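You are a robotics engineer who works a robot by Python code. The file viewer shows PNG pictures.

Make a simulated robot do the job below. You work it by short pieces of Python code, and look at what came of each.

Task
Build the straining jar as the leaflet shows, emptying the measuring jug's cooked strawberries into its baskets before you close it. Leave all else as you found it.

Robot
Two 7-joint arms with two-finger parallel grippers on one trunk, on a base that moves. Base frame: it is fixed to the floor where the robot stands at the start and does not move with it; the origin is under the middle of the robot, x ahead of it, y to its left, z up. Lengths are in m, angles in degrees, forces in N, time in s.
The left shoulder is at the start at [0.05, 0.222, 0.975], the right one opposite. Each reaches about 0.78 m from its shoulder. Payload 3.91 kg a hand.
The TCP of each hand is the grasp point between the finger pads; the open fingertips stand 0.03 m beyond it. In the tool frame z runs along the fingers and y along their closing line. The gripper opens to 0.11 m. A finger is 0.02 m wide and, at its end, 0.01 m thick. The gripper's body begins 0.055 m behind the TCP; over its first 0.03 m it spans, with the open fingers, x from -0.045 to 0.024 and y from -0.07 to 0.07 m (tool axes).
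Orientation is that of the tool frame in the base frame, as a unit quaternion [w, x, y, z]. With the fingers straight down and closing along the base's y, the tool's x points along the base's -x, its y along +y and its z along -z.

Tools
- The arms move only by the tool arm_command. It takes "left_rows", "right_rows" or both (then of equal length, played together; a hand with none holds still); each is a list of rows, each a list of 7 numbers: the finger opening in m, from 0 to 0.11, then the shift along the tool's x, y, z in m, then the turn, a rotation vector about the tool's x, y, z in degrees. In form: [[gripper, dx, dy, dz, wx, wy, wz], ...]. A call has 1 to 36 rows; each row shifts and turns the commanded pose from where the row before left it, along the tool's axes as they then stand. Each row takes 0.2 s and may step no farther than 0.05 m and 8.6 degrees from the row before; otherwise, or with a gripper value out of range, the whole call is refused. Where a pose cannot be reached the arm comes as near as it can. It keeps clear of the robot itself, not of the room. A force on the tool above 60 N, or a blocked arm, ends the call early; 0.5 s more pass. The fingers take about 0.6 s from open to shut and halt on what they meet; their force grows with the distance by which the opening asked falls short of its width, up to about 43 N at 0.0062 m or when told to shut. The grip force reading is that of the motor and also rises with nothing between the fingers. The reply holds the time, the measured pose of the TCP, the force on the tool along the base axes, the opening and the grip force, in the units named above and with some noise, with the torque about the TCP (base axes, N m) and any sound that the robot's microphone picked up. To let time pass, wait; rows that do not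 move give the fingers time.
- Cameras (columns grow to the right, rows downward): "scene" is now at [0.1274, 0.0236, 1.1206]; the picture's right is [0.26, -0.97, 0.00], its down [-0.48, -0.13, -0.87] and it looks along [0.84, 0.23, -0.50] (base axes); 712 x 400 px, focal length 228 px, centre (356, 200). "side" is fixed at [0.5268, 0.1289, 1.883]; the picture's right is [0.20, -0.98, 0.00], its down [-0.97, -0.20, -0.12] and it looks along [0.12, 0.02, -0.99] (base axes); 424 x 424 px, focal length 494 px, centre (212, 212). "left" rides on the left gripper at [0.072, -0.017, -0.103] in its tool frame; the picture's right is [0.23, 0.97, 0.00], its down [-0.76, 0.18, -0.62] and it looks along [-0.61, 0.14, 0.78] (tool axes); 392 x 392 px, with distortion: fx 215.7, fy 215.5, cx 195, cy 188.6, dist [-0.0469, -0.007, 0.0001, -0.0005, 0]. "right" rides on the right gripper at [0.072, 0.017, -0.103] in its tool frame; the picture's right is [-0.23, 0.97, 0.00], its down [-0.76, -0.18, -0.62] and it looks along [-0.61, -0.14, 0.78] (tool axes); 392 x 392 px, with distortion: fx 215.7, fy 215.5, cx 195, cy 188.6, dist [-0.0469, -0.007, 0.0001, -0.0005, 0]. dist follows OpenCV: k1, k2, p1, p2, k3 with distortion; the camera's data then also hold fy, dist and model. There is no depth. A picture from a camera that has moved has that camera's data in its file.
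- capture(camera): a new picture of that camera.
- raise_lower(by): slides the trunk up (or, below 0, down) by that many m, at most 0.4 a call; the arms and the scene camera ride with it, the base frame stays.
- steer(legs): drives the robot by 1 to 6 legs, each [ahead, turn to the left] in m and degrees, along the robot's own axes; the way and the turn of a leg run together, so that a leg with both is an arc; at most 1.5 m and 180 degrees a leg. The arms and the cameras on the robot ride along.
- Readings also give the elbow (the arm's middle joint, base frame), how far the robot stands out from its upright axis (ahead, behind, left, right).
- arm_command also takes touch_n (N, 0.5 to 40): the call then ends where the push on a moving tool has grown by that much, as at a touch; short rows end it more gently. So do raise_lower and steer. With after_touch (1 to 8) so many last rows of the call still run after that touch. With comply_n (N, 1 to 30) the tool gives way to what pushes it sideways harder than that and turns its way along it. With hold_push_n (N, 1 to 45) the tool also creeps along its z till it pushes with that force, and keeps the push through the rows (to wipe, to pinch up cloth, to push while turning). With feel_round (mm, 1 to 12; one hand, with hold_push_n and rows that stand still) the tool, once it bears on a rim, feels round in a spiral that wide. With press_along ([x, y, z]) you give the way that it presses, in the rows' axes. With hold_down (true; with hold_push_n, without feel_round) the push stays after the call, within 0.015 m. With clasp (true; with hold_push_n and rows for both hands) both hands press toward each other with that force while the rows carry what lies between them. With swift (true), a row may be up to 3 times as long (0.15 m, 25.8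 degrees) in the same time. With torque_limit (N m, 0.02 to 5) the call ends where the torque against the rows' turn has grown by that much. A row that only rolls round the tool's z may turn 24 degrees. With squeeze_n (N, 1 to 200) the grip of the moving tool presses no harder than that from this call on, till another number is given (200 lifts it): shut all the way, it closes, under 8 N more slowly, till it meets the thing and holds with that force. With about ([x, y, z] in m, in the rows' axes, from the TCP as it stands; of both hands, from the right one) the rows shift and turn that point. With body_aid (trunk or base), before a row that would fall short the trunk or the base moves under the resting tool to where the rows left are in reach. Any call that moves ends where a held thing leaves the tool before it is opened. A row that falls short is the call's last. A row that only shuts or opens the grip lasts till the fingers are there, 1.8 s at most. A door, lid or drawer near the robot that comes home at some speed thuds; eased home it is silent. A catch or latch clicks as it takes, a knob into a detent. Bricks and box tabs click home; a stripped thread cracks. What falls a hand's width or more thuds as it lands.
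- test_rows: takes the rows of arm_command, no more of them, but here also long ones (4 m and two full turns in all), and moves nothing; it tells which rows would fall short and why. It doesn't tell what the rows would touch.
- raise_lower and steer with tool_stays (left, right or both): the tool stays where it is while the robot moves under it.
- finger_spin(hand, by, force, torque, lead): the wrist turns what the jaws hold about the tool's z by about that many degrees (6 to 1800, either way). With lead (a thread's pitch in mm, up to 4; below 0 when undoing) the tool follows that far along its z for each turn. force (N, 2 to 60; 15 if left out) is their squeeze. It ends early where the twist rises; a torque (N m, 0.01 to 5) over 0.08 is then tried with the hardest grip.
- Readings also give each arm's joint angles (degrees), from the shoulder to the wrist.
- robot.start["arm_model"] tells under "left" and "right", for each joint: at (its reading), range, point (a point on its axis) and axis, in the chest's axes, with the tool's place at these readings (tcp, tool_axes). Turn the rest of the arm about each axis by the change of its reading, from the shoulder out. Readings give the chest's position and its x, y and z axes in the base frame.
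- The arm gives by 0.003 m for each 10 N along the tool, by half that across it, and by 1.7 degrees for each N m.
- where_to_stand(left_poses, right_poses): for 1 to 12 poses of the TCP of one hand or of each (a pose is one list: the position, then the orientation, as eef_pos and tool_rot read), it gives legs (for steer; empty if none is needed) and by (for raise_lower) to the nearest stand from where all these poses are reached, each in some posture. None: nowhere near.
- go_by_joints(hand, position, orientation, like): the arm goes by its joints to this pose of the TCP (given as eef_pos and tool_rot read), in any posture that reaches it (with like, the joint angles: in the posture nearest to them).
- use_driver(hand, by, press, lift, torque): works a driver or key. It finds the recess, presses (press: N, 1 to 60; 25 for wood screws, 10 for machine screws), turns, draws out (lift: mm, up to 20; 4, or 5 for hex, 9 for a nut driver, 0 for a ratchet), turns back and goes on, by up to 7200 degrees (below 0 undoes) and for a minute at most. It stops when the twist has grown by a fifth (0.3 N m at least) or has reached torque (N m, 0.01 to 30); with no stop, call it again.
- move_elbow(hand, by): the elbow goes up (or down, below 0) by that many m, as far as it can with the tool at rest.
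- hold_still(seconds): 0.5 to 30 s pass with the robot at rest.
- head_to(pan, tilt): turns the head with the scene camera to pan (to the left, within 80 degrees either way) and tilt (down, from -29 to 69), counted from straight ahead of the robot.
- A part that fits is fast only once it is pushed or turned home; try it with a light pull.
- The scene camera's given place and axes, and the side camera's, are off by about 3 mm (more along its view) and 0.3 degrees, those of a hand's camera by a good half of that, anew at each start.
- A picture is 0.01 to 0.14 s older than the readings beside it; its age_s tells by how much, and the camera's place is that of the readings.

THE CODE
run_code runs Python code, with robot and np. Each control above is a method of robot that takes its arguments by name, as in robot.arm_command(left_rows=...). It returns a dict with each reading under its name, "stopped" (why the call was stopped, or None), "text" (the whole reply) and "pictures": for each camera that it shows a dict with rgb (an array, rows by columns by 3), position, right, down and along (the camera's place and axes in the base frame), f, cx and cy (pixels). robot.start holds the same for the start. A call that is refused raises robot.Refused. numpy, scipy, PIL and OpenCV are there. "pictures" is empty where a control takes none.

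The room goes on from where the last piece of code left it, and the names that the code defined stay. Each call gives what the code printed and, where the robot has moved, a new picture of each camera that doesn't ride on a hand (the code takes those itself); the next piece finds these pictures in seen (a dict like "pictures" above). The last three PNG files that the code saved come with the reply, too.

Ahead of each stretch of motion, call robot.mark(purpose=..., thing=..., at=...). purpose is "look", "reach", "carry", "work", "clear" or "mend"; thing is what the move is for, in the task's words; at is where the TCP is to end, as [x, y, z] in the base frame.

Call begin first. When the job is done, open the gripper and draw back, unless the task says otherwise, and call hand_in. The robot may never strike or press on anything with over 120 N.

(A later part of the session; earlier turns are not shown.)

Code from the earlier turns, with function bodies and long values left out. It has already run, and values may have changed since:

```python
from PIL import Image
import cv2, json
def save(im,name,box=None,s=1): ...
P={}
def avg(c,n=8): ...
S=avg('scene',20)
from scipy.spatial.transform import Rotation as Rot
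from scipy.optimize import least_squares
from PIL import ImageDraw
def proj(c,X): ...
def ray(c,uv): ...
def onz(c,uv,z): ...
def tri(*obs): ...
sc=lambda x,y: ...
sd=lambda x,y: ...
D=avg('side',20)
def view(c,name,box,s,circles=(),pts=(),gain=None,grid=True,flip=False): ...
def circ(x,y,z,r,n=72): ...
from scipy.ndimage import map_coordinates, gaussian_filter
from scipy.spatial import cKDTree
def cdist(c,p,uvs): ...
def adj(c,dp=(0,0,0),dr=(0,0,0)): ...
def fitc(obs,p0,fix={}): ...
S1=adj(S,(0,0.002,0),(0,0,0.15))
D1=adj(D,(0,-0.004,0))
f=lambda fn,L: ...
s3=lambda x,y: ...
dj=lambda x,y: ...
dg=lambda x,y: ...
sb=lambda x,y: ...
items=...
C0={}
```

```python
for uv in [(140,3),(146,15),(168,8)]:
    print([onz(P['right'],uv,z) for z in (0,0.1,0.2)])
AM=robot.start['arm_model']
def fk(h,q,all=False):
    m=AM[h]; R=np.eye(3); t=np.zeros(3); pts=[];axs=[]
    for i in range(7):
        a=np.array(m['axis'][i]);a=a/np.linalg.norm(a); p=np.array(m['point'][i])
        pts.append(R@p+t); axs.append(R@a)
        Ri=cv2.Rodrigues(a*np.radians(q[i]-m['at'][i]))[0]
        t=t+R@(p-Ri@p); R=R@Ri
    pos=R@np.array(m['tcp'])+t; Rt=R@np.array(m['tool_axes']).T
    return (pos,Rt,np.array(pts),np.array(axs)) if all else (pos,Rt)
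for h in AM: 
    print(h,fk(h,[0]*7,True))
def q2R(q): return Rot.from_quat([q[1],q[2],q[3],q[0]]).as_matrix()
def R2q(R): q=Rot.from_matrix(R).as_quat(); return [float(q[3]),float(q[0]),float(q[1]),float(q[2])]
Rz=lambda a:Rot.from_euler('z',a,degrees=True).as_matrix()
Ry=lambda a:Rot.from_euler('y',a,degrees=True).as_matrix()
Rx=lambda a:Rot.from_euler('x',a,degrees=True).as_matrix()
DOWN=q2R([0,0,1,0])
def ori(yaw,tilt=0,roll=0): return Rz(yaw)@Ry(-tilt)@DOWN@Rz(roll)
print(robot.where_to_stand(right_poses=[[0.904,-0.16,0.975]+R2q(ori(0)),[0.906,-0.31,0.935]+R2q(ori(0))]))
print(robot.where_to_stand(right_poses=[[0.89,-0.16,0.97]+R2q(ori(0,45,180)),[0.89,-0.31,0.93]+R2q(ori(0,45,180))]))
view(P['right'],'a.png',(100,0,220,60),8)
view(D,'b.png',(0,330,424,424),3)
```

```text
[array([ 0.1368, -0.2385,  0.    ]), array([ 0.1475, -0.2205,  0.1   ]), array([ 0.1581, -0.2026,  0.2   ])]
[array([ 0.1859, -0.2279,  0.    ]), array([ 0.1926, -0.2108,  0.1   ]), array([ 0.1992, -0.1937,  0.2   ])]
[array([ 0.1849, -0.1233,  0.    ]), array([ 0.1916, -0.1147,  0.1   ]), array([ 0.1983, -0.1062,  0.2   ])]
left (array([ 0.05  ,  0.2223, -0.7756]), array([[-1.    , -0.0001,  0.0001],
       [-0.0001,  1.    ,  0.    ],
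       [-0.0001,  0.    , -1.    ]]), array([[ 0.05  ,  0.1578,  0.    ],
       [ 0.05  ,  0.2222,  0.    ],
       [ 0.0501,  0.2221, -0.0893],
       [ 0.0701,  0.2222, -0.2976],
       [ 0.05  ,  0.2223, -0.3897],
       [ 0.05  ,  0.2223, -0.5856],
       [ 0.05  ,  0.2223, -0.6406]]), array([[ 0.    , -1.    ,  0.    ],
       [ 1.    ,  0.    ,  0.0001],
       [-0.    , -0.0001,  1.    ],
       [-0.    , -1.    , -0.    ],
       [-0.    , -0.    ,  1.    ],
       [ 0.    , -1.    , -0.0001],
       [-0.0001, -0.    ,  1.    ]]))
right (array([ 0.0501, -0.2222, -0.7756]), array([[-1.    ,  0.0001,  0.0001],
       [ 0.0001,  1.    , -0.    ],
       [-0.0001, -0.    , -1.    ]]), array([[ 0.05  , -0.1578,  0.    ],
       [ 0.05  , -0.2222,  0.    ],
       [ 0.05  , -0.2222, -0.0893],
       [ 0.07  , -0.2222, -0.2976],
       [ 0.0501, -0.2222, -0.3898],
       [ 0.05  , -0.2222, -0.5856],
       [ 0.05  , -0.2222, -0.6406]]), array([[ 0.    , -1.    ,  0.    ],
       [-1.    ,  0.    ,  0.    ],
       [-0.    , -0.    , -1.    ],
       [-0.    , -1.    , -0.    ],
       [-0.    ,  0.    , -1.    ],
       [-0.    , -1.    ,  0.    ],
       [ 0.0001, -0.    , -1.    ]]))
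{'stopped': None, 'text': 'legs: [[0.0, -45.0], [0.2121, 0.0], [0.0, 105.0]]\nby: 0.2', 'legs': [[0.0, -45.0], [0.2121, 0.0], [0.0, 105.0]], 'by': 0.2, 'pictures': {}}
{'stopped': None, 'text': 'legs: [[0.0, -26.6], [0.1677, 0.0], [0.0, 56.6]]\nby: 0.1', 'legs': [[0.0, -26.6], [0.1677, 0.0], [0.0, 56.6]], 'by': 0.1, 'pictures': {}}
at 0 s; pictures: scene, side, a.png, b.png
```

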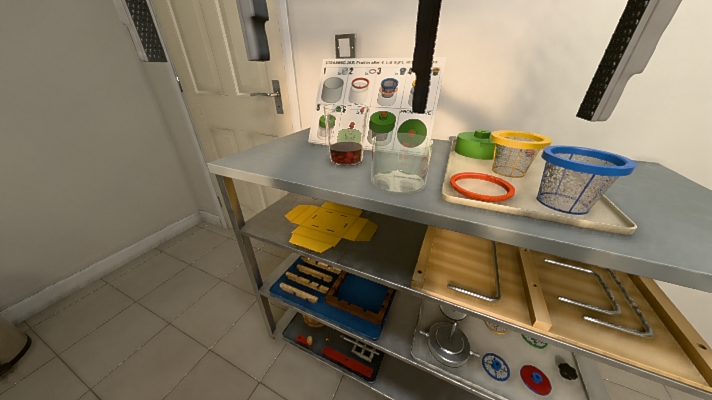

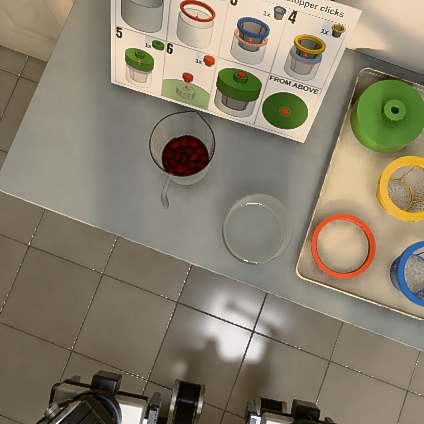

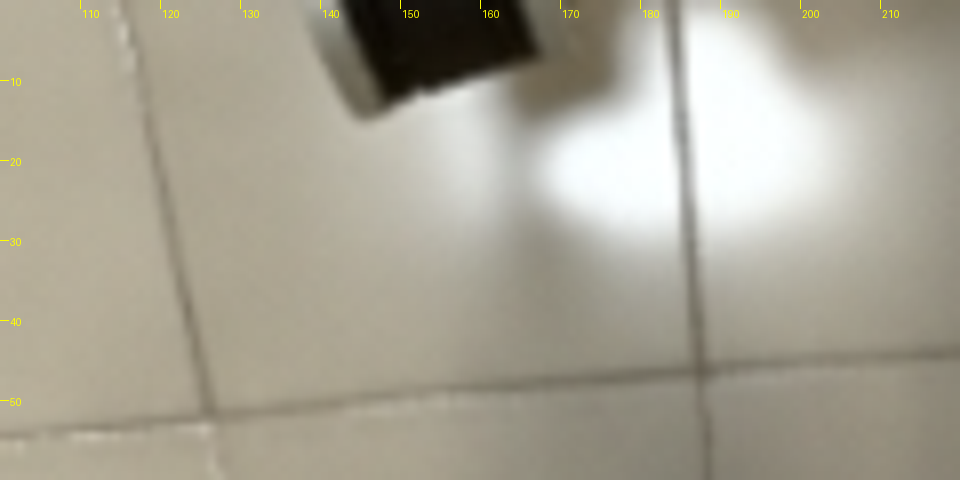

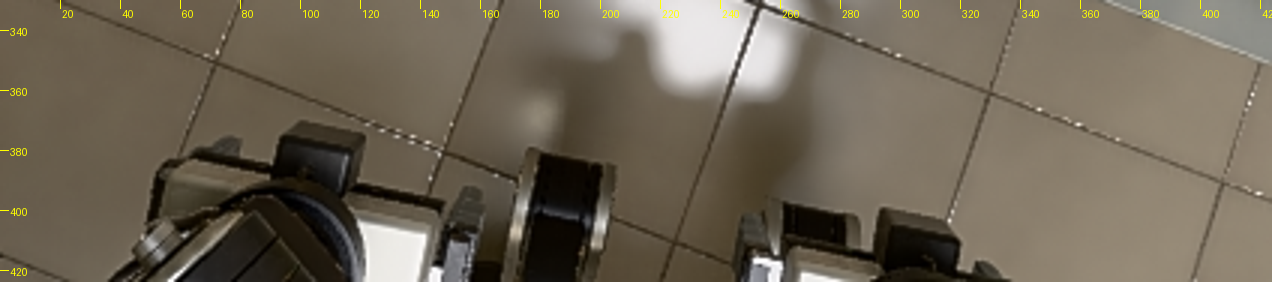

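```python
for uv in [(176,379),(205,385),(258,396),(286,402)]: print(onz(D1,uv,0.1))
def ik(h,pos,R,q0,chest,it=60):
    rg=np.array(AM[h]['range']); q=np.array(q0,float); p=np.array(pos)-chest
    for k in range(it):
        pp,RR,pts,axs=fk(h,q,True)
        e=np.r_[p-pp,0.3*cv2.Rodrigues(R@RR.T)[0].ravel()]
        if np.linalg.norm(e)<5e-4: break
        J=np.r_[np.cross(axs,pp-pts).T,0.3*axs.T]
        dq=J.T@np.linalg.solve(J@J.T+1e-4*np.eye(6),e)
        dq=np.degrees(dq); dq*=min(1,25/np.abs(dq).max())
        q=np.clip(q+dq,rg[:,0],rg[:,1])
    return q,np.linalg.norm(e)
def margin(h,q):
    rg=np.array(AM[h]['range']); return np.minimum(q-rg[:,0],rg[:,1]-q).min()
rng=np.random.default_rng(0)
def best(h,pos,R,chest,n=25,sign=None):
    rg=np.array(AM[h]['range']); out=[]
    for i in range(n):
        q0=rng.uniform(rg[:,0],rg[:,1])*0.7+0.3*rg.mean(1)
        if sign: q0[5]=sign*abs(q0[5])
        q,e=ik(h,pos,R,q0,chest,30)
        if e<1e-3 and (not sign or q[5]*sign>0): out.append((round(margin(h,q)),q.round().tolist(),(fk(h,q,True)[2][3]+chest).round(2).tolist()))
    return max(out) if out else None
import time; t0=time.time()
K={'ring':('right',[0.632,-0.178,0.927],ori(0,0,180)),
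'blue':('right',[0.605,-0.316,1.01],ori(0,0,180)),
'yel':('right',[0.754,-0.26,1.0],ori(0,0,180)),
'jarhi':('right',[0.623,0.0,1.15],ori(0,0,180)),
'lid':('right',[0.894,-0.16,0.975],ori(5,25,180)),
'stop':('right',[0.896,-0.31,0.935],ori(-8,25,180)),
'spin':('right',[0.623,0.058,1.06],ori(0,0,180)),
'jug':('left',[0.74,0.23,0.945],ori(-99,70,180)),
}
for dz in (0.12,0.2):
    ch=np.array([0.225,0,0.9744+dz])
    for k,(h,p,R) in K.items(): print(dz,k,best(h,p,R,ch,sign=1 if h=='right' else -1))
print(time.time()-t0)
```

```text
[0.1444 0.1759 0.1   ]
[0.1446 0.0727 0.1   ]
[ 0.1448 -0.1152  0.1   ]
[ 0.1443 -0.2142  0.1   ]
0.12 ring (23, [121.0, 41.0, -124.0, 112.0, -72.0, 71.0, 60.0], [0.48, -0.41, 1.21])
0.12 blue (21, [-22.0, 126.0, 24.0, 112.0, -59.0, 76.0, 33.0], [0.36, -0.46, 1.26])
0.12 yel (22, [110.0, 40.0, -104.0, 75.0, -75.0, 93.0, 33.0], [0.5, -0.4, 1.17])
0.12 jarhi (17, [152.0, 1.0, -130.0, 78.0, -22.0, 84.0, 49.0], [0.43, -0.21, 1.35])
0.12 lid (43, [96.0, 20.0, -92.0, 52.0, -97.0, 72.0, 29.0], [0.56, -0.3, 1.13])
0.12 stop (46, [91.0, 33.0, -90.0, 50.0, -101.0, 69.0, 28.0], [0.54, -0.37, 1.1])
0.12 spin (26, [121.0, 3.0, -99.0, 80.0, -58.0, 89.0, 75.0], [0.53, -0.22, 1.25])
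0.12 jug (15, [56.0, 39.0, -34.0, 57.0, 122.0, -100.0, 97.0], [0.48, 0.4, 0.97])
0.2 ring (30, [82.0, 47.0, -91.0, 111.0, -98.0, 85.0, 64.0], [0.49, -0.43, 1.14])
0.2 blue (27, [111.0, 72.0, -109.0, 116.0, -84.0, 88.0, 43.0], [0.38, -0.5, 1.21])
0.2 yel (30, [100.0, 42.0, -103.0, 78.0, -81.0, 85.0, 35.0], [0.51, -0.41, 1.21])
0.2 jarhi (31, [129.0, 12.0, -108.0, 89.0, -51.0, 84.0, 69.0], [0.51, -0.26, 1.36])
0.2 lid (43, [89.0, 20.0, -94.0, 53.0, -101.0, 64.0, 31.0], [0.56, -0.31, 1.17])
0.2 stop (46, [85.0, 32.0, -94.0, 48.0, -101.0, 59.0, 29.0], [0.54, -0.36, 1.15])
0.2 spin (24, [120.0, 1.0, -111.0, 87.0, -57.0, 74.0, 75.0], [0.54, -0.21, 1.32])
0.2 jug (19, [55.0, 38.0, -48.0, 48.0, 127.0, -96.0, 83.0], [0.48, 0.39, 1.05])
1.2394969463348389
at 0 s; pictures: none, as the robot has not moved
```

```python
def ortho(c,z,x0,x1,y0,y1,res):
    xs=np.arange(x1,x0,-res); ys=np.arange(y1,y0,-res)
    X,Y=np.meshgrid(xs,ys,indexing='ij'); Pn=np.c_[X.ravel(),Y.ravel(),np.full(X.size,z)]
    uv=proj(c,Pn)-0.5
    rel=Pn-c['position']; cs=rel@c['along']/np.linalg.norm(rel,axis=1)
    uv[cs<(0.55 if 'dist' in c else 0.1)]=-10
    return cv2.remap(np.asarray(c['rgb']).astype(np.uint8),uv[:,0].reshape(X.shape).astype(np.float32),uv[:,1].reshape(X.shape).astype(np.float32),cv2.INTER_CUBIC)
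R0=avg('right');L0=avg('left')
a=[ortho(c,0,0.05,0.65,-0.4,0.7,0.0015) for c in (D,R0,L0,S)]
Image.fromarray(np.vstack([np.hstack(a[:2]),np.hstack(a[2:])])).save('a.png')
print(onz(R0,(160,179),0.89),onz(R0,(40,187),0.89),onz(R0,(280,171),0.89))
print(onz(L0,(120,167),0.89),onz(L0,(260,212),0.89))
```

```text
[ 0.4888 -0.1393  0.89  ] [ 0.4515 -0.3846  0.89  ] [0.522 0.086 0.89 ]
[0.5305 0.1156 0.89  ] [0.5853 0.4499 0.89  ]
at 0 s; pictures: a.png
```

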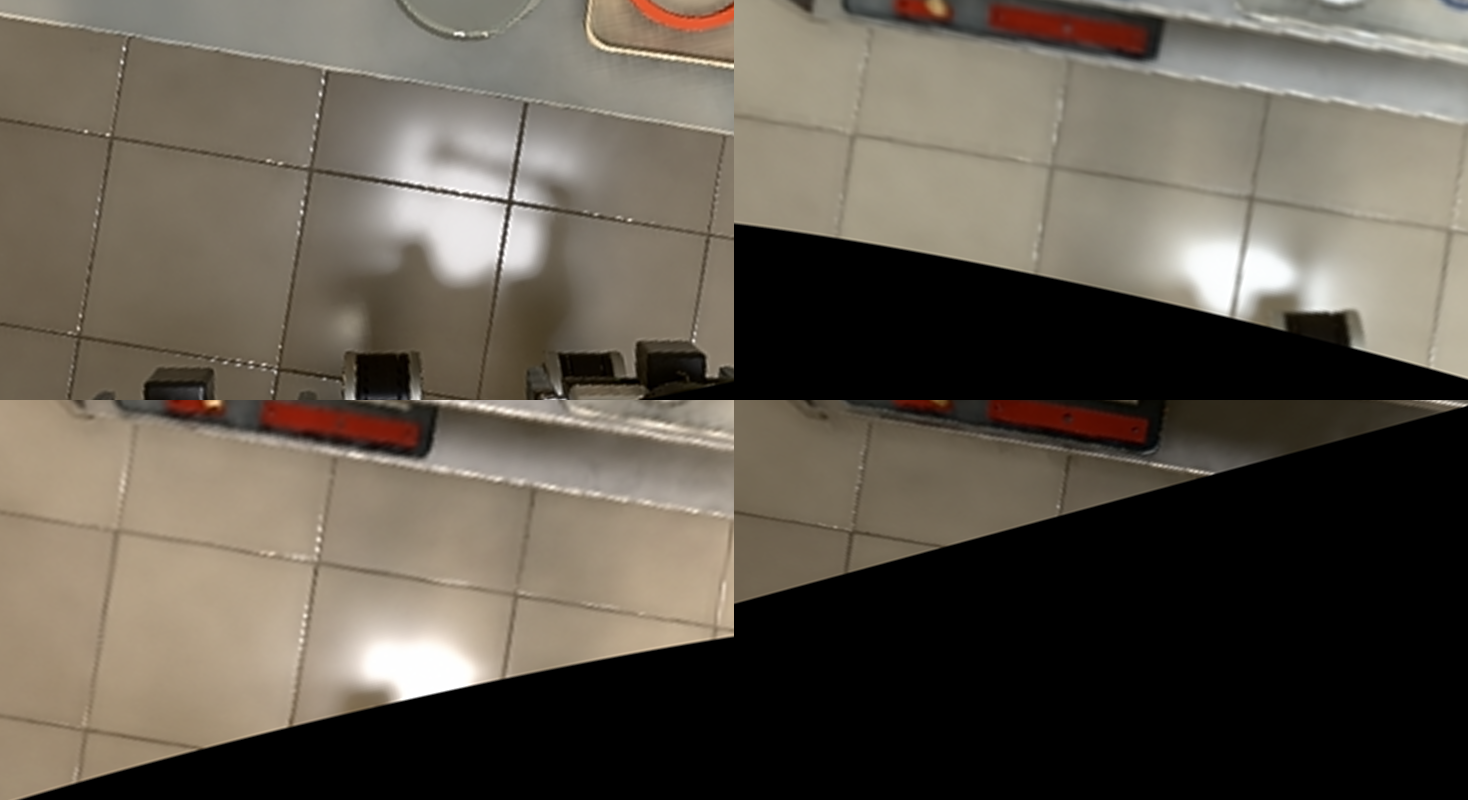

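```python
ST={}
def upd(r,show=True):
    ST.update({k:v for k,v in r.items() if k!='pictures'})
    if show: print(r['text'])
    return r
robot.mark(purpose='reach',thing='sealing ring of the straining jar',at=[0.58,-0.035,1.32])
upd(robot.raise_lower(by=0.2))
r=upd(robot.steer(legs=[[0.24,0]]))
```

```text
time_s: 3.0
left_eef_pos: [0.3333, 0.2273, 1.3581]
left_tool_rot: [0.0, -0.001, 1.0, 0.0]
left_ft_force: [-1.1, -0.7, 0.2]
left_torque: [0.0, -0.01, 0.01]
left_gripper_width: 0.11
left_grasp_force: 0.0
left_joint angles: [-12.3, 146.6, 49.4, 81.9, 146.3, -112.4, 36.5]
left_elbow: [0.1199, 0.3744, 1.4218]
right_eef_pos: [0.3405, -0.0362, 1.3211]
right_tool_rot: [0.0, 0.001, 1.0, 0.0]
right_ft_force: [-0.5, -0.1, -0.6]
right_torque: [-0.02, 0.02, -0.01]
right_gripper_width: 0.1103
right_grasp_force: 0.0
right_joint angles: [133.0, 14.8, -80.8, 77.6, -49.9, 115.0, -104.2]
right_elbow: [0.2617, -0.2798, 1.3777]
trunk travel left (down, up): [-0.417, 0.065]
robot x, y, heading: [0.0017, -0.0015, 0.0]
stands out: [0.385, 0.293, 0.448, 0.344]
chest position: [0.0003, -0.0003, 1.1752]
chest axes: [[1.0, 0.0, -0.0001], [0.0, 1.0, 0.0], [0.0001, 0.0, 1.0]]
head pan, tilt: [15.1, 29.7]
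time_s: 9.0
left_eef_pos: [0.5507, 0.2286, 1.3605]
left_tool_rot: [0.0, 0.0, 1.0, 0.0]
left_ft_force: [-0.6, 0.3, 0.1]
left_torque: [-0.01, 0.01, -0.02]
left_gripper_width: 0.11
left_grasp_force: 0.1
left_joint angles: [-12.4, 146.7, 49.4, 81.6, 146.3, -112.6, 36.4]
left_elbow: [0.335, 0.3731, 1.4229]
right_eef_pos: [0.5574, -0.0346, 1.3216]
right_tool_rot: [0.0, 0.0, 1.0, 0.0]
right_ft_force: [-0.4, 0.3, -0.5]
right_torque: [-0.01, 0.0, 0.04]
right_gripper_width: 0.1103
right_grasp_force: 0.0
right_joint angles: [133.1, 14.7, -80.7, 77.5, -49.9, 115.1, -104.3]
right_elbow: [0.4785, -0.279, 1.3783]
trunk travel left (down, up): [-0.417, 0.065]
robot x, y, heading: [0.2157, -0.002, 0.1]
stands out: [0.385, 0.293, 0.448, 0.344]
chest position: [0.2173, -0.0, 1.1746]
chest axes: [[1.0, 0.0, 0.0], [0.0, 1.0, 0.0], [0.0, 0.0, 1.0]]
head pan, tilt: [15.1, 29.7]
stops so far: 1
stopped in leg 1: the robot was blocked (the scanner: something stands in the base's way); the commanded pose is now the measured one
at 9 s; pictures: scene, side
```

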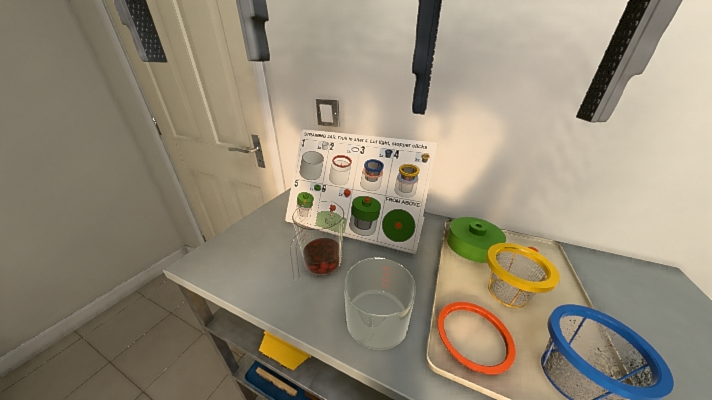

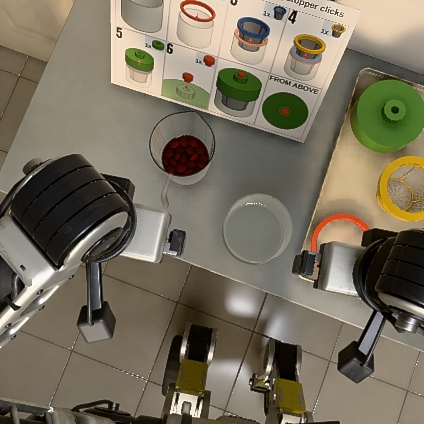

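```python
S2=avg('scene',16); R2=avg('right'); L2=avg('left'); D2=avg('side')
view(S2,'a.png',(280,120,445,260),8,grid=False)
view(S2,'b.png',(280,190,430,355),8)
view(R2,'c.png',(0,0,392,260),3.5,flip=True)
print({k:v for k,v in S2.items() if k!='rgb'})
```

```text
{'position': array([0.3453, 0.0236, 1.3208]), 'right': array([ 0.2608, -0.9654,  0.    ]), 'down': array([-0.4786, -0.1293, -0.8685]), 'along': array([ 0.8384,  0.2265, -0.4957]), 'f': 228.0, 'cx': 356.0, 'cy': 200.0, 'age_s': 0.045}
at 9 s; pictures: a.png, b.png, c.png
```

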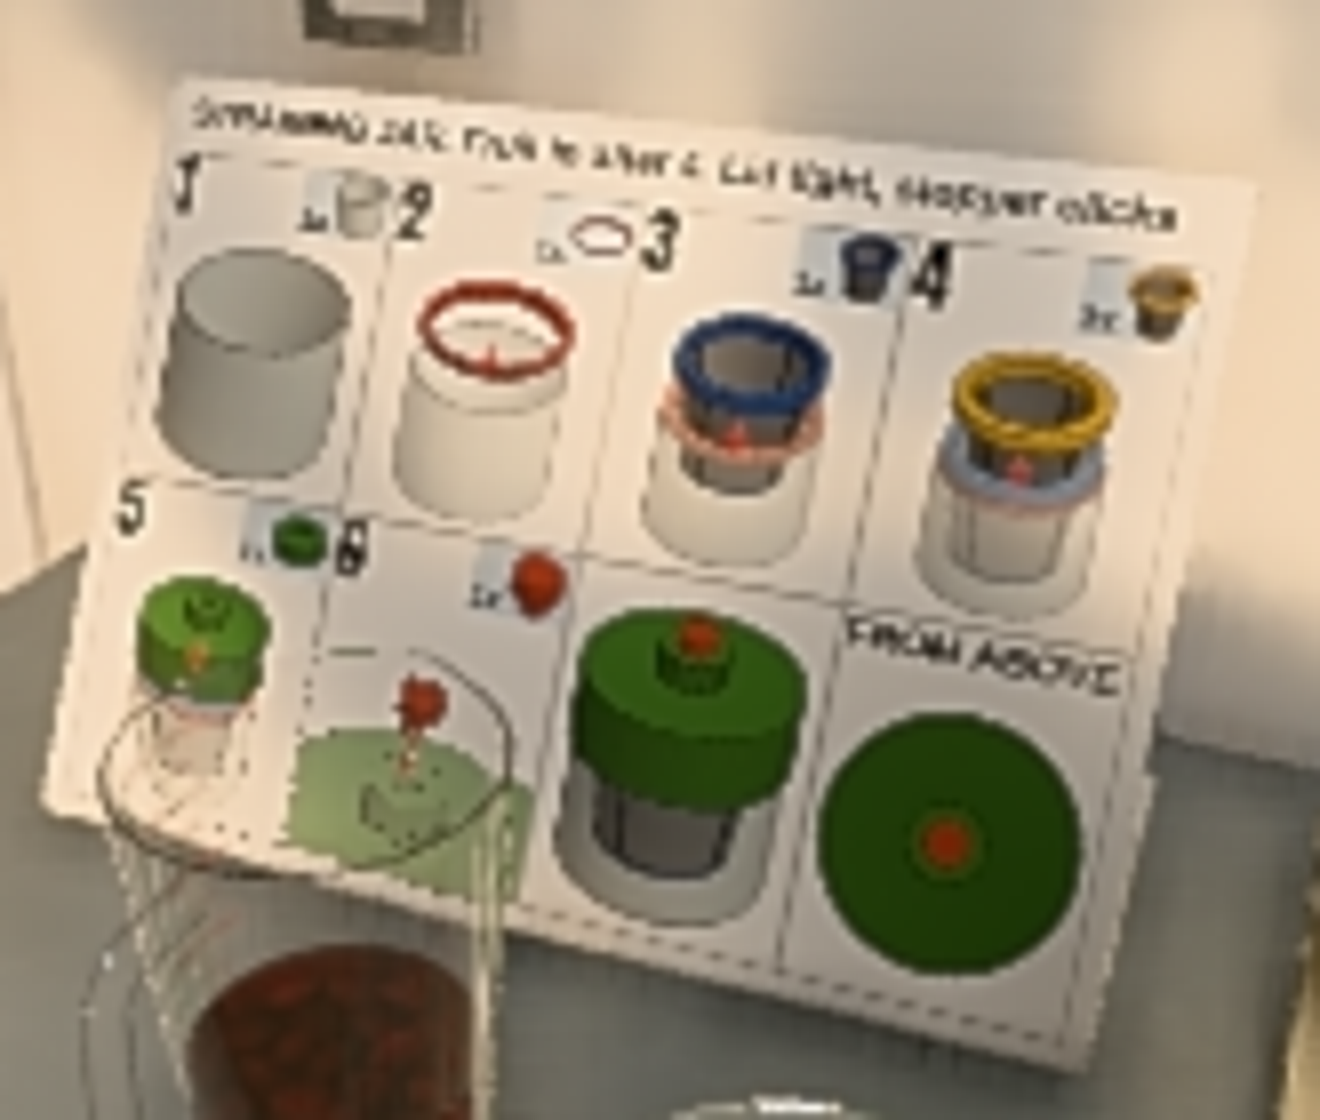

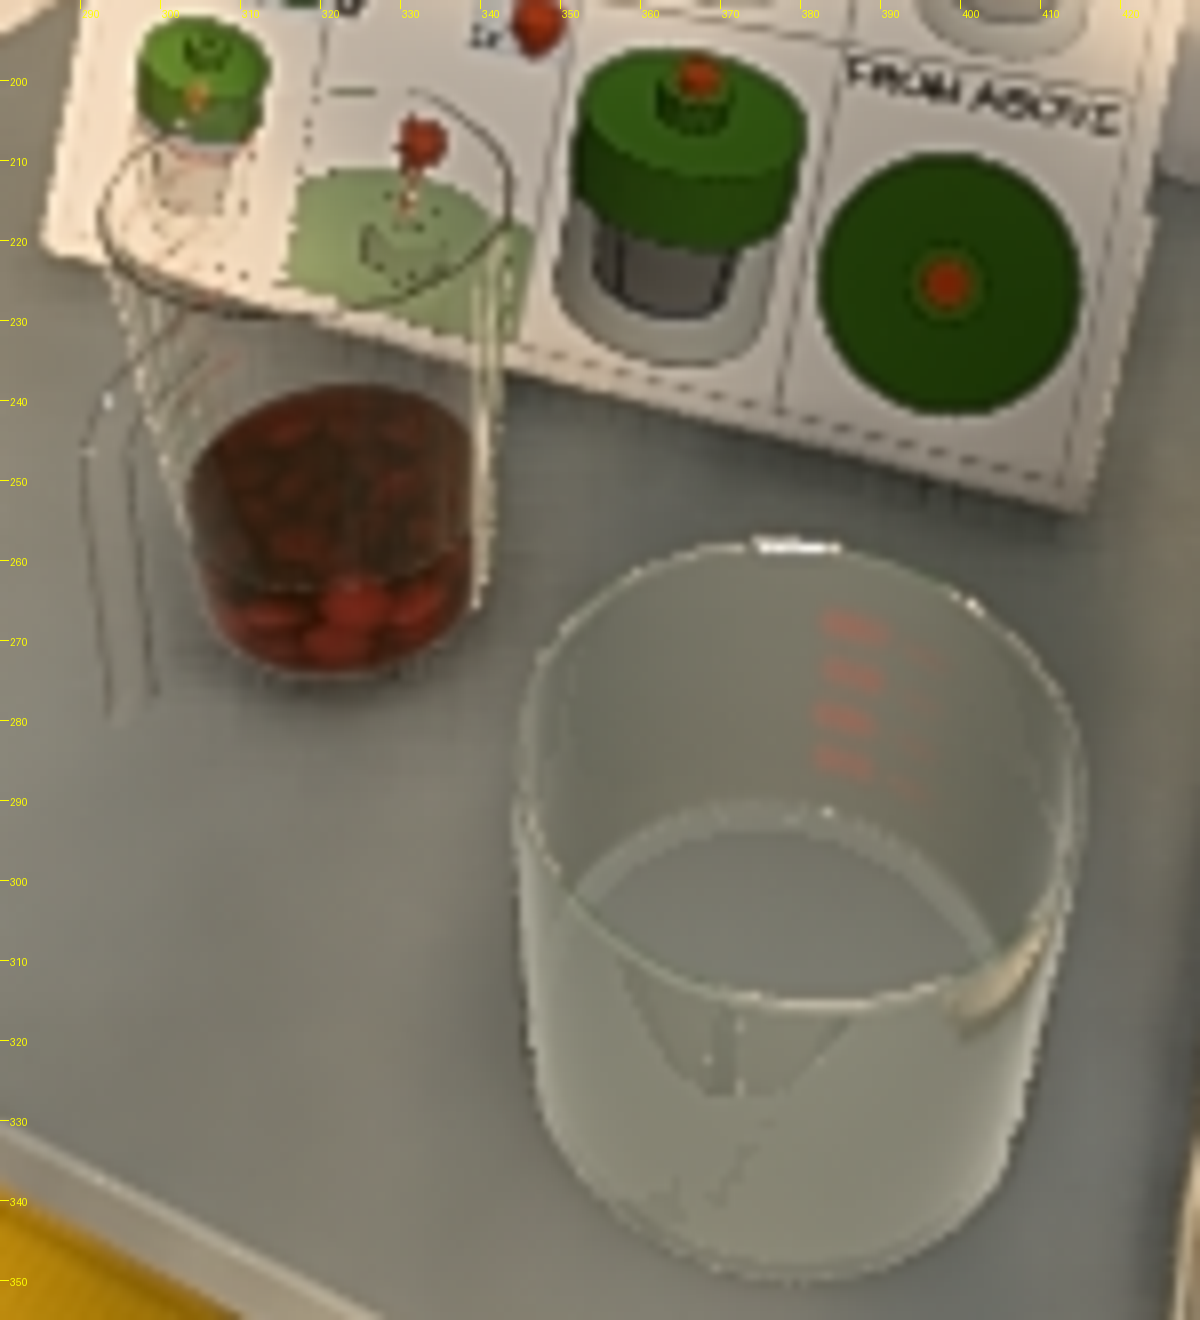

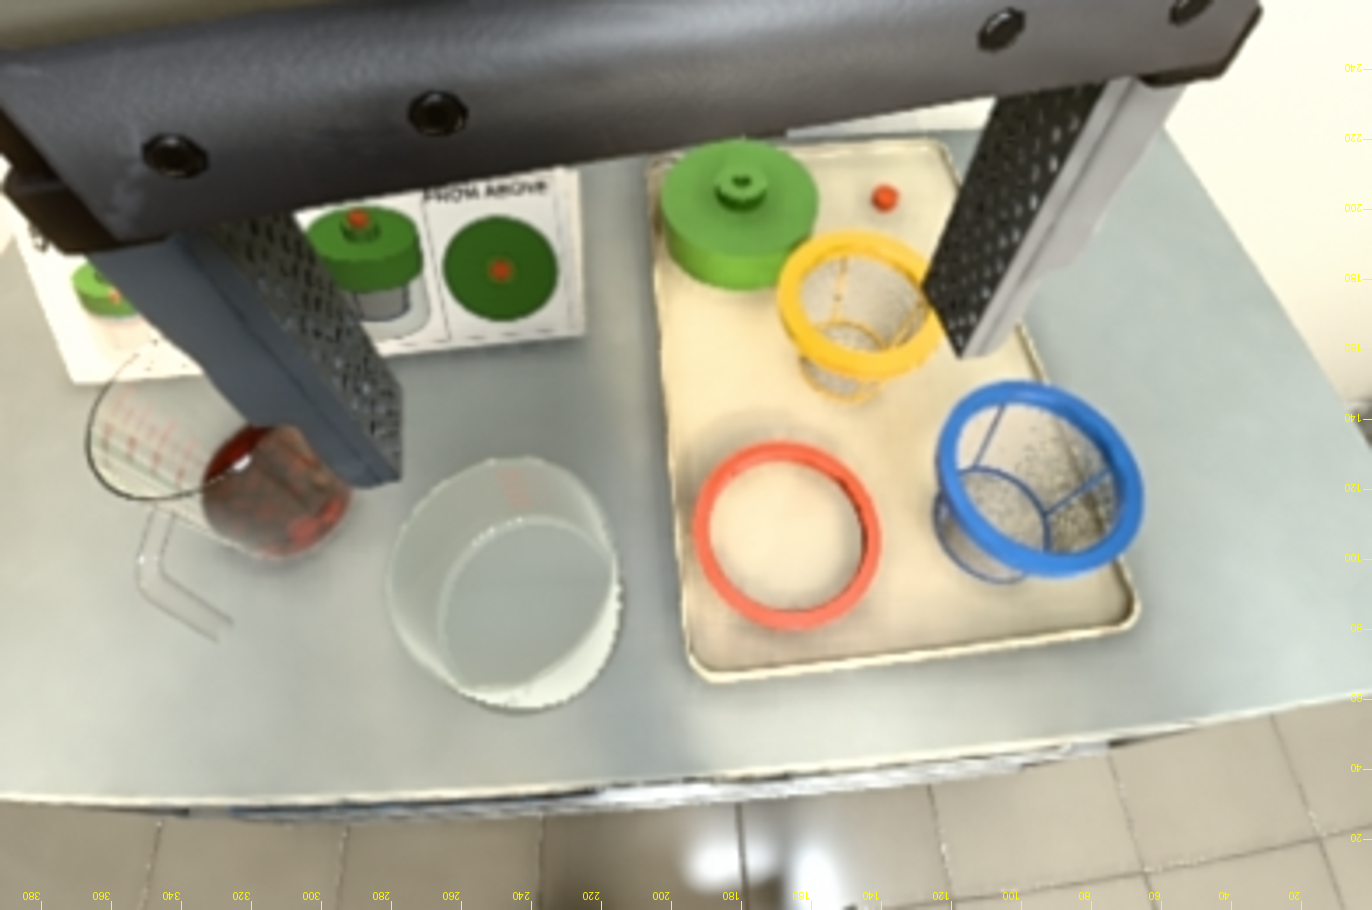

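```python
cs=[tuple(v) for k,v in C0.items()]
view(S2,'a.png',(420,200,690,400),5,cs)
view(L2,'b.png',(0,0,260,220),5,cs)
view(R2,'c.png',(50,40,380,230),4.5,cs)
```

```text
at 9 s; pictures: a.png, b.png, c.png
```

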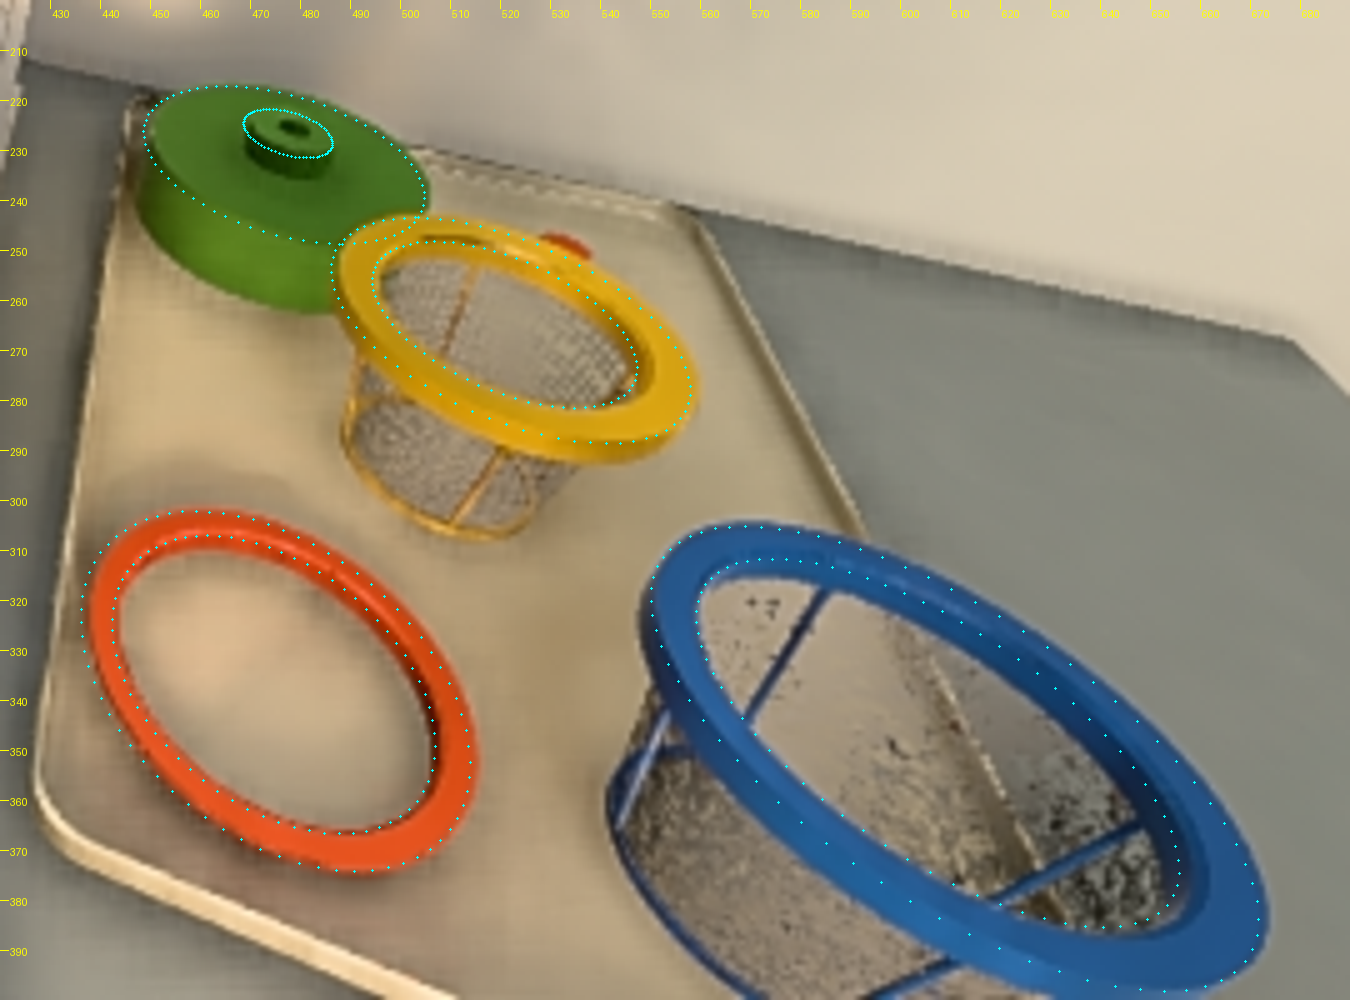

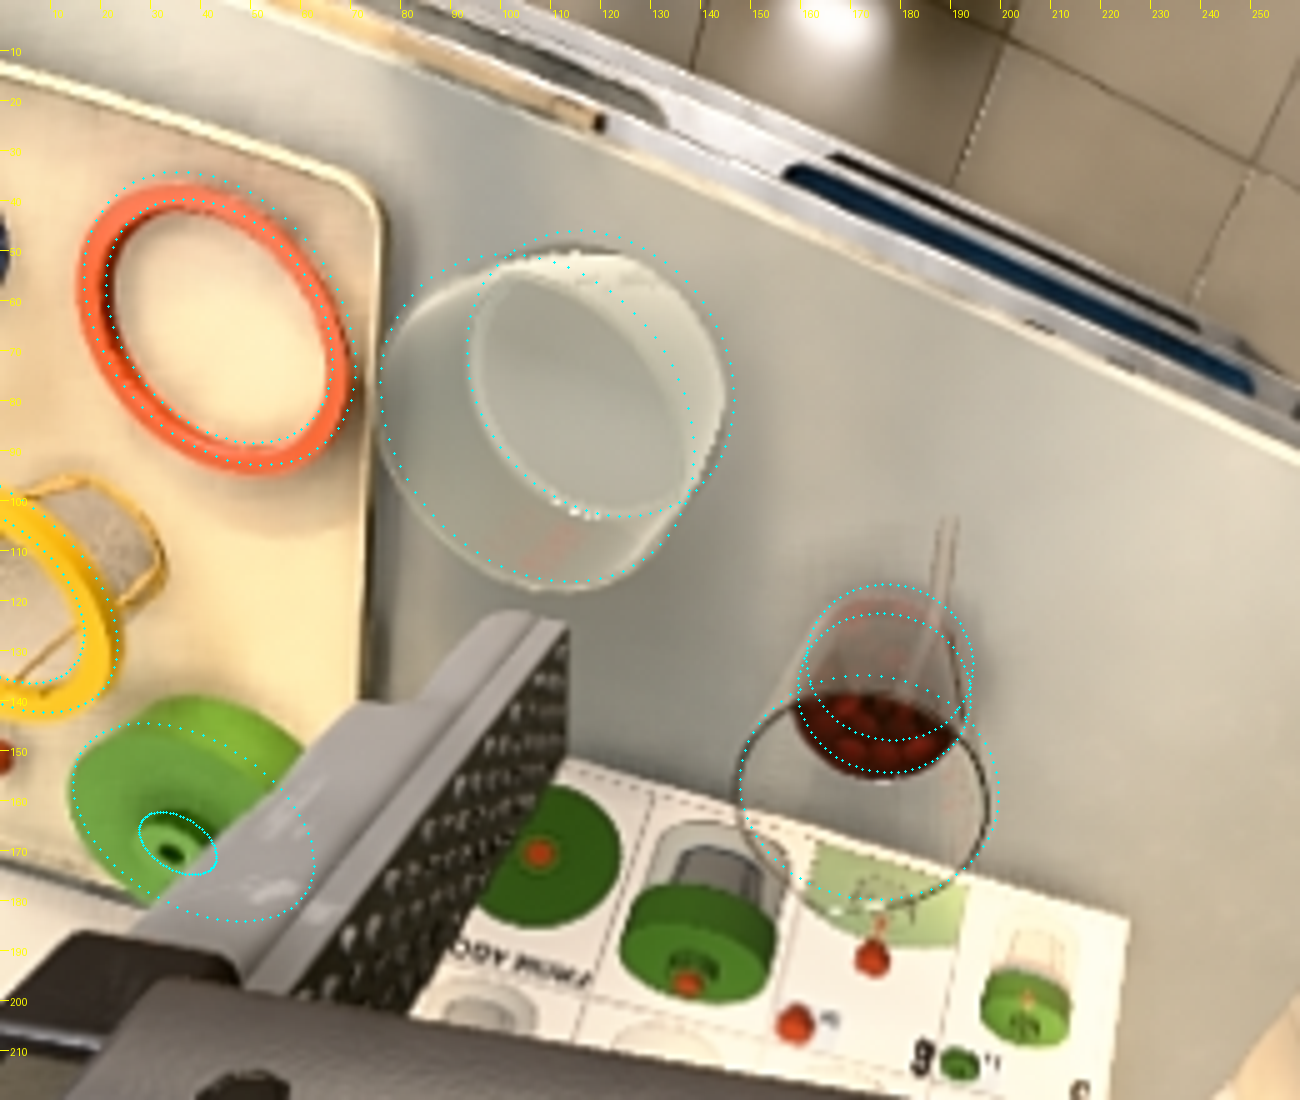

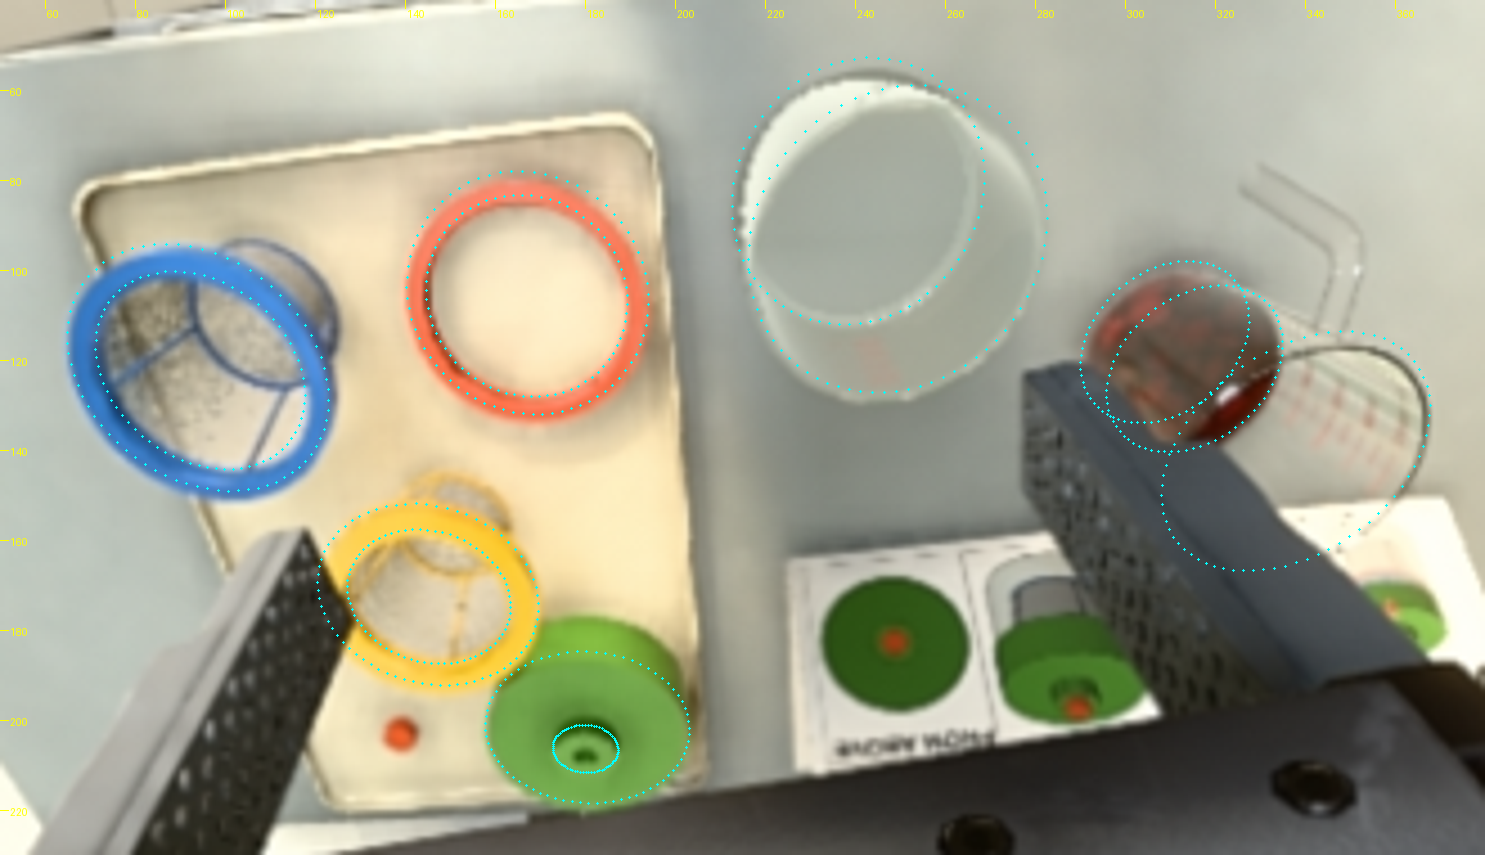

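```python
def snap(c,p,mode,side=None,w=3.0,n=90,ang=None,thr=None):
    # mode: colour name with sign (+1 outer edge, -1 inner edge), or 'grad'/'dark'/'bright'
    a=np.asarray(c['rgb']).astype(float); R,G,B=a[...,0],a[...,1],a[...,2]
    nm,sg=mode
    F={'red':R-G,'blue':B-R,'yel':(R+G)/2-B,'green':G-(R+B)/2}.get(nm,a.mean(2))
    X=circ(*p,n=n); t=np.linspace(0,2*np.pi,n,endpoint=False); N=np.c_[np.cos(t),np.sin(t),0*t]
    U=proj(c,X); Tn=proj(c,X+1e-4*np.c_[-N[:,1],N[:,0],0*t])-U; Tn/=np.linalg.norm(Tn,axis=1)[:,None]
    Nn=np.c_[Tn[:,1],-Tn[:,0]]; Nn*=np.sign(np.sum(Nn*(proj(c,X+1e-4*N)-U),1))[:,None]
    v=c['position']-X; fr=np.sum(v*N,1)/np.linalg.norm(v,axis=1)
    s=np.arange(-w,w+.01,0.1); out=[]
    for i in range(n):
        if side=='back' and fr[i]>0.0: continue
        if side=='front' and fr[i]<0.1: continue
        if ang and not any(((np.degrees(t[i])-a0)%360)<=((a1-a0)%360) for a0,a1 in ang): continue
        q=U[i]+s[:,None]*Nn[i]
        if q.min()<2 or q[:,0].max()>a.shape[1]-2 or q[:,1].max()>a.shape[0]-2: continue
        pr=map_coordinates(F,[q[:,1]-.5,q[:,0]-.5],order=1); pr=gaussian_filter(pr,5,mode='nearest')
        if nm=='dark': g=-(pr-np.linspace(pr[0],pr[-1],len(pr)))
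        elif nm=='bright': g=(pr-np.linspace(pr[0],pr[-1],len(pr)))
        else:
            g=-np.gradient(pr)*10; g=np.abs(g) if sg==0 else g*sg
        j=g.argmax()
        if 3<j<len(s)-4 and g[j]>(thr or 12): out.append(q[j])
    return np.array(out).reshape(-1,2)
def camadj(c,v):
    Rm=np.c_[c['right'],c['down'],c['along']]
    return adj(c,Rm@(np.array(v[:3])*1e-3),Rm@np.array(v[3:]))
CAL={k:np.zeros(6) for k in['scene','side','left','right']}
SIG={'scene':[2,2,4,.2,.2,.2],'side':[2,2,4,.2,.2,.2],'left':[1.2,1.2,2,.15,.15,.15],'right':[1.2,1.2,2,.15,.15,.15]}
V={'S':('scene',S),'S2':('scene',S2),'D':('side',D),'R2':('right',R2),'L2':('left',L2)}
VC={}
def cam(k): return camadj(V[k][1],CAL[V[k][0]]+VC.get(k,0))
PAR=dict(rx=.635,ry=-.1205,rzt=.904,rzb=.897,rro=.0635,rri=.054,bx=.607,by=-.262,bzt=.989,bzb=.98,bro=.061,bri=.049,
 yx=.757,yy=-.208,yzt=.982,yzb=.973,yro=.061,yri=.045,lx=.907,ly=-.161,lzt=.942,lzb=.896,lr=.0684,jx=.627,jy=.0575,jzt=.989,jr=.063,gx=.742,gy=.22,gzt=1.033,gr=.057)
CI={'rot':('rx','ry','rzt','rro'),'rit':('rx','ry','rzt','rri'),'rib':('rx','ry','rzb','rri'),
'bot':('bx','by','bzt','bro'),'bob':('bx','by','bzb','bro'),'bit':('bx','by','bzt','bri'),'bib':('bx','by','bzb','bri'),
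'yot':('yx','yy','yzt','yro'),'yob':('yx','yy','yzb','yro'),'yit':('yx','yy','yzt','yri'),'yib':('yx','yy','yzb','yri'),
'lot':('lx','ly','lzt','lr'),'lob':('lx','ly','lzb','lr'),'jt':('jx','jy','jzt','jr'),'gt':('gx','gy','gzt','gr')}
cp=lambda k,Pp=None:[(Pp or PAR)[n] for n in CI[k]]
COL={'r':'red','b':'blue','y':'yel','l':'green'}
def auto(v,keys,w=3):
    o=[]
    for k in keys:
        outer=k[1]=='o'; top=k[2]=='t'
        side=('back' if top else 'front') if outer else ('front' if top else 'back')
        u=snap(cam(v),cp(k),(COL[k[0]],1 if outer else -1),side,w)
        if len(u)>2:o.append((v,k,u))
    return o
def bundle(OBS,PTS=()):
    names=sorted({n for _,k,_ in OBS for n in CI[k]}); cams=list(CAL); vs=sorted({v for v,_,_ in OBS})
    x0=np.r_[[PAR[n]*1e3 for n in names],np.concatenate([CAL[c] for c in cams]),np.concatenate([VC.get(v,np.zeros(6)) for v in vs])]
    def unp(x):
        Pp=dict(PAR); Pp.update({n:x[i]*1e-3 for i,n in enumerate(names)}); k=len(names)
        Cc={c:x[k+6*i:k+6*i+6] for i,c in enumerate(cams)}; k+=6*len(cams)
        Vc={v:x[k+6*i:k+6*i+6] for i,v in enumerate(vs)}
        return Pp,Cc,Vc
    def res(x):
        Pp,Cc,Vc=unp(x); cc={v:camadj(V[v][1],Cc[V[v][0]]+Vc[v]) for v in vs}
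        r=[]
        for v,k,u in OBS:
            e=cdist(cc[v],cp(k,Pp),u); e=np.sign(e)*0.5*np.sqrt(np.log1p((e/0.5)**2))
            r.append(e/0.3*min(1,np.sqrt(8/len(u))))
        for ob in PTS:
            X=tri(*[(cc[v],np.array(u)) for v,u in ob])[0]
            r+= [(proj(cc[v],X)[0]-u)/0.5 for v,u in ob]
        r+=[Cc[c]/np.array(SIG[c]) for c in cams]+[Vc[v]/np.array([.4,.4,.4,.06,.06,.06]) for v in vs]
        return np.concatenate(r)
    s=least_squares(res,x0,max_nfev=12,diff_step=None)
    Pp,Cc,Vc=unp(s.x); PAR.update(Pp); CAL.update(Cc); VC.update(Vc); return s.cost
r2=lambda x,y:(50+x/4.5,40+y/4.5); l2=lambda x,y:(x/5,y/5); s2=lambda x,y:(280+x/8,190+y/8)
PTS=[[('S',sc(390,102)),('D',sd(1060,241)),('S2',(420+294/5,200+128/5)),('R2',r2(585,755)),('L2',l2(172,853))],
[('S',s3(1019,426)),('D',sd(619,246)),('S2',s2(946,284)),('R2',r2(894,642)),('L2',l2(539,853))],
[('S',s3(737,240)),('D',sd(446,98)),('S2',s2(699,77)),('R2',r2(1077,709)),('L2',l2(688,985))]]
MAN=[('S2','jt',f(s2,[(795,545),(638,570),(565,627),(520,760),(580,905),(830,1005),(1050,900),(1082,780),(972,603)])),
('S','jt',f(s3,[(880,431),(1000,439),(1150,462),(626,490),(1228,525)])),
('D','jt',f(dj,[(480,136),(826,490),(726,240),(245,234),(735,720),(610,165)])),
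('L2','jt',f(l2,[(560,589),(440,530),(379,400),(640,560),(420,305)])),
('R2','jt',f(r2,[(880,400),(1040,240),(1000,335),(770,330)]))]
t0=time.time()
for w in (4,2.5):
    OBS=list(MAN)
    for v in V:
        ks=[k for k in CI if len(k)==3]
        if v=='L2': ks=[k for k in ks if k[0]!='b']
        OBS+=auto(v,ks,w)
        if v!='S':
            u=snap(cam(v),cp('gt'),('dark',0),w=w,ang=[(40,300)] if v!='R2' else [(50,190)],thr=15)
            if len(u)>3: OBS.append((v,'gt',u))
    print(bundle(OBS,PTS),time.time()-t0)
print({k:round(float(v),4) for k,v in PAR.items()}); print(CAL); print(VC)
print([(v,k,len(u),round(float(np.median(cdist(cam(v),cp(k),u))),2),round(float(np.median(np.abs(cdist(cam(v),cp(k),u)))),2)) for v,k,u in OBS])
```

```text
236.09749640447347 11.221248149871826
202.7350226513692 23.286011457443237
{'rx': 0.6359, 'ry': -0.1215, 'rzt': 0.9028, 'rzb': 0.8917, 'rro': 0.0641, 'rri': 0.0538, 'bx': 0.6082, 'by': -0.2648, 'bzt': 0.9889, 'bzb': 0.9765, 'bro': 0.0605, 'bri': 0.0505, 'yx': 0.7584, 'yy': -0.2094, 'yzt': 0.981, 'yzb': 0.9701, 'yro': 0.061, 'yri': 0.0458, 'lx': 0.9111, 'ly': -0.1625, 'lzt': 0.9386, 'lzb': 0.8921, 'lr': 0.0688, 'jx': 0.6283, 'jy': 0.0577, 'jzt': 0.9888, 'jr': 0.0624, 'gx': 0.7423, 'gy': 0.2206, 'gzt': 1.0362, 'gr': 0.0571}
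{'scene': array([ 0.2359, -1.6458,  0.7133, -0.1526, -0.2087, -0.0054]), 'side': array([ 1.3927,  0.3461, -0.8313,  0.184 ,  0.2247, -0.0496]), 'left': array([ 0.6216, -0.382 ,  0.3546,  0.0731,  0.1355,  0.1204]), 'right': array([-0.0394, -0.0969,  0.5019,  0.0996, -0.0328,  0.1048])}
{'D': array([ 0.0557,  0.0138, -0.0083,  0.0166,  0.0202, -0.0045]), 'L2': array([ 0.0691, -0.0424,  0.0142,  0.0117,  0.0217,  0.0193]), 'R2': array([-0.0044, -0.0108,  0.0201,  0.0159, -0.0052,  0.0168]), 'S': array([-0.0474, -0.0179, -0.0695, -0.0111, -0.0189, -0.0077]), 'S2': array([ 0.0568, -0.0479,  0.0767, -0.0026,  0.0001,  0.0072])}
[('S2', 'jt', 9, -0.14, 0.2), ('S', 'jt', 5, -0.48, 0.48), ('D', 'jt', 6, -0.01, 0.12), ('L2', 'jt', 5, 0.31, 0.31), ('R2', 'jt', 4, 0.24, 0.33), ('S', 'rot', 49, -0.01, 0.09), ('S', 'rit', 39, -0.05, 0.09), ('S', 'rib', 47, 0.0, 0.12), ('S', 'bot', 48, 0.12, 0.27), ('S', 'bob', 39, 0.08, 0.14), ('S', 'bit', 29, 0.07, 0.11), ('S', 'bib', 30, 0.02, 0.1), ('S', 'yot', 47, -0.1, 0.2), ('S', 'yob', 39, -0.14, 0.52), ('S', 'yit', 25, -0.3, 0.3), ('S', 'yib', 27, -0.09, 0.1), ('S', 'lot', 18, 0.05, 0.06), ('S', 'lob', 22, 0.05, 0.1), ('S2', 'rot', 51, -0.1, 0.12), ('S2', 'rit', 36, -0.09, 0.09), ('S2', 'rib', 50, 0.08, 0.18), ('S2', 'bot', 49, -0.28, 0.28), ('S2', 'bob', 28, 0.01, 0.09), ('S2', 'bit', 37, -0.28, 0.33), ('S2', 'bib', 45, 0.18, 0.23), ('S2', 'yot', 48, -0.28, 0.28), ('S2', 'yob', 36, 0.08, 0.2), ('S2', 'yit', 38, -0.25, 0.3), ('S2', 'yib', 48, 0.01, 0.1), ('S2', 'lot', 48, 0.04, 0.1), ('S2', 'lob', 20, -0.01, 0.15), ('S2', 'gt', 53, -0.02, 0.13), ('D', 'rot', 52, 0.11, 0.11), ('D', 'rit', 28, -0.07, 0.08), ('D', 'rib', 50, -0.08, 0.22), ('D', 'bob', 34, 0.45, 0.51), ('D', 'bit', 33, -0.17, 0.28), ('D', 'yot', 12, -0.15, 0.15), ('D', 'yob', 33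, 0.1, 0.32), ('D', 'yit', 35, 0.07, 0.09), ('D', 'yib', 16, 0.17, 0.17), ('D', 'lot', 31, -0.04, 0.08), ('D', 'lob', 22, -0.13, 0.15), ('D', 'gt', 66, 0.13, 0.17), ('R2', 'rot', 55, -0.02, 0.1), ('R2', 'rit', 27, 0.09, 0.09), ('R2', 'rib', 54, 0.18, 0.26), ('R2', 'bot', 51, -0.06, 0.06), ('R2', 'bob', 33, 0.18, 0.22), ('R2', 'bit', 35, -0.02, 0.18), ('R2', 'bib', 51, 0.04, 0.32), ('R2', 'yot', 41, -0.21, 0.21), ('R2', 'yob', 35, 0.01, 0.18), ('R2', 'yit', 36, -0.09, 0.15), ('R2', 'yib', 46, 0.11, 0.19), ('R2', 'lot', 50, 0.08, 0.12), ('R2', 'lob', 21, 0.09, 0.11), ('R2', 'gt', 32, -0.02, 0.1), ('L2', 'rot', 50, -0.05, 0.11), ('L2', 'rit', 35, 0.09, 0.11), ('L2', 'rib', 49, 0.07, 0.37), ('L2', 'yot', 11, 0.1, 0.11), ('L2', 'yob', 27, 0.2, 0.21), ('L2', 'yit', 24, -0.14, 0.15), ('L2', 'yib', 11, -0.09, 0.29), ('L2', 'lot', 27, -0.01, 0.11), ('L2', 'lob', 20, -0.11, 0.16), ('L2', 'gt', 53, -0.11, 0.2)]
at 9 s; pictures: none, as the robot has not moved
```

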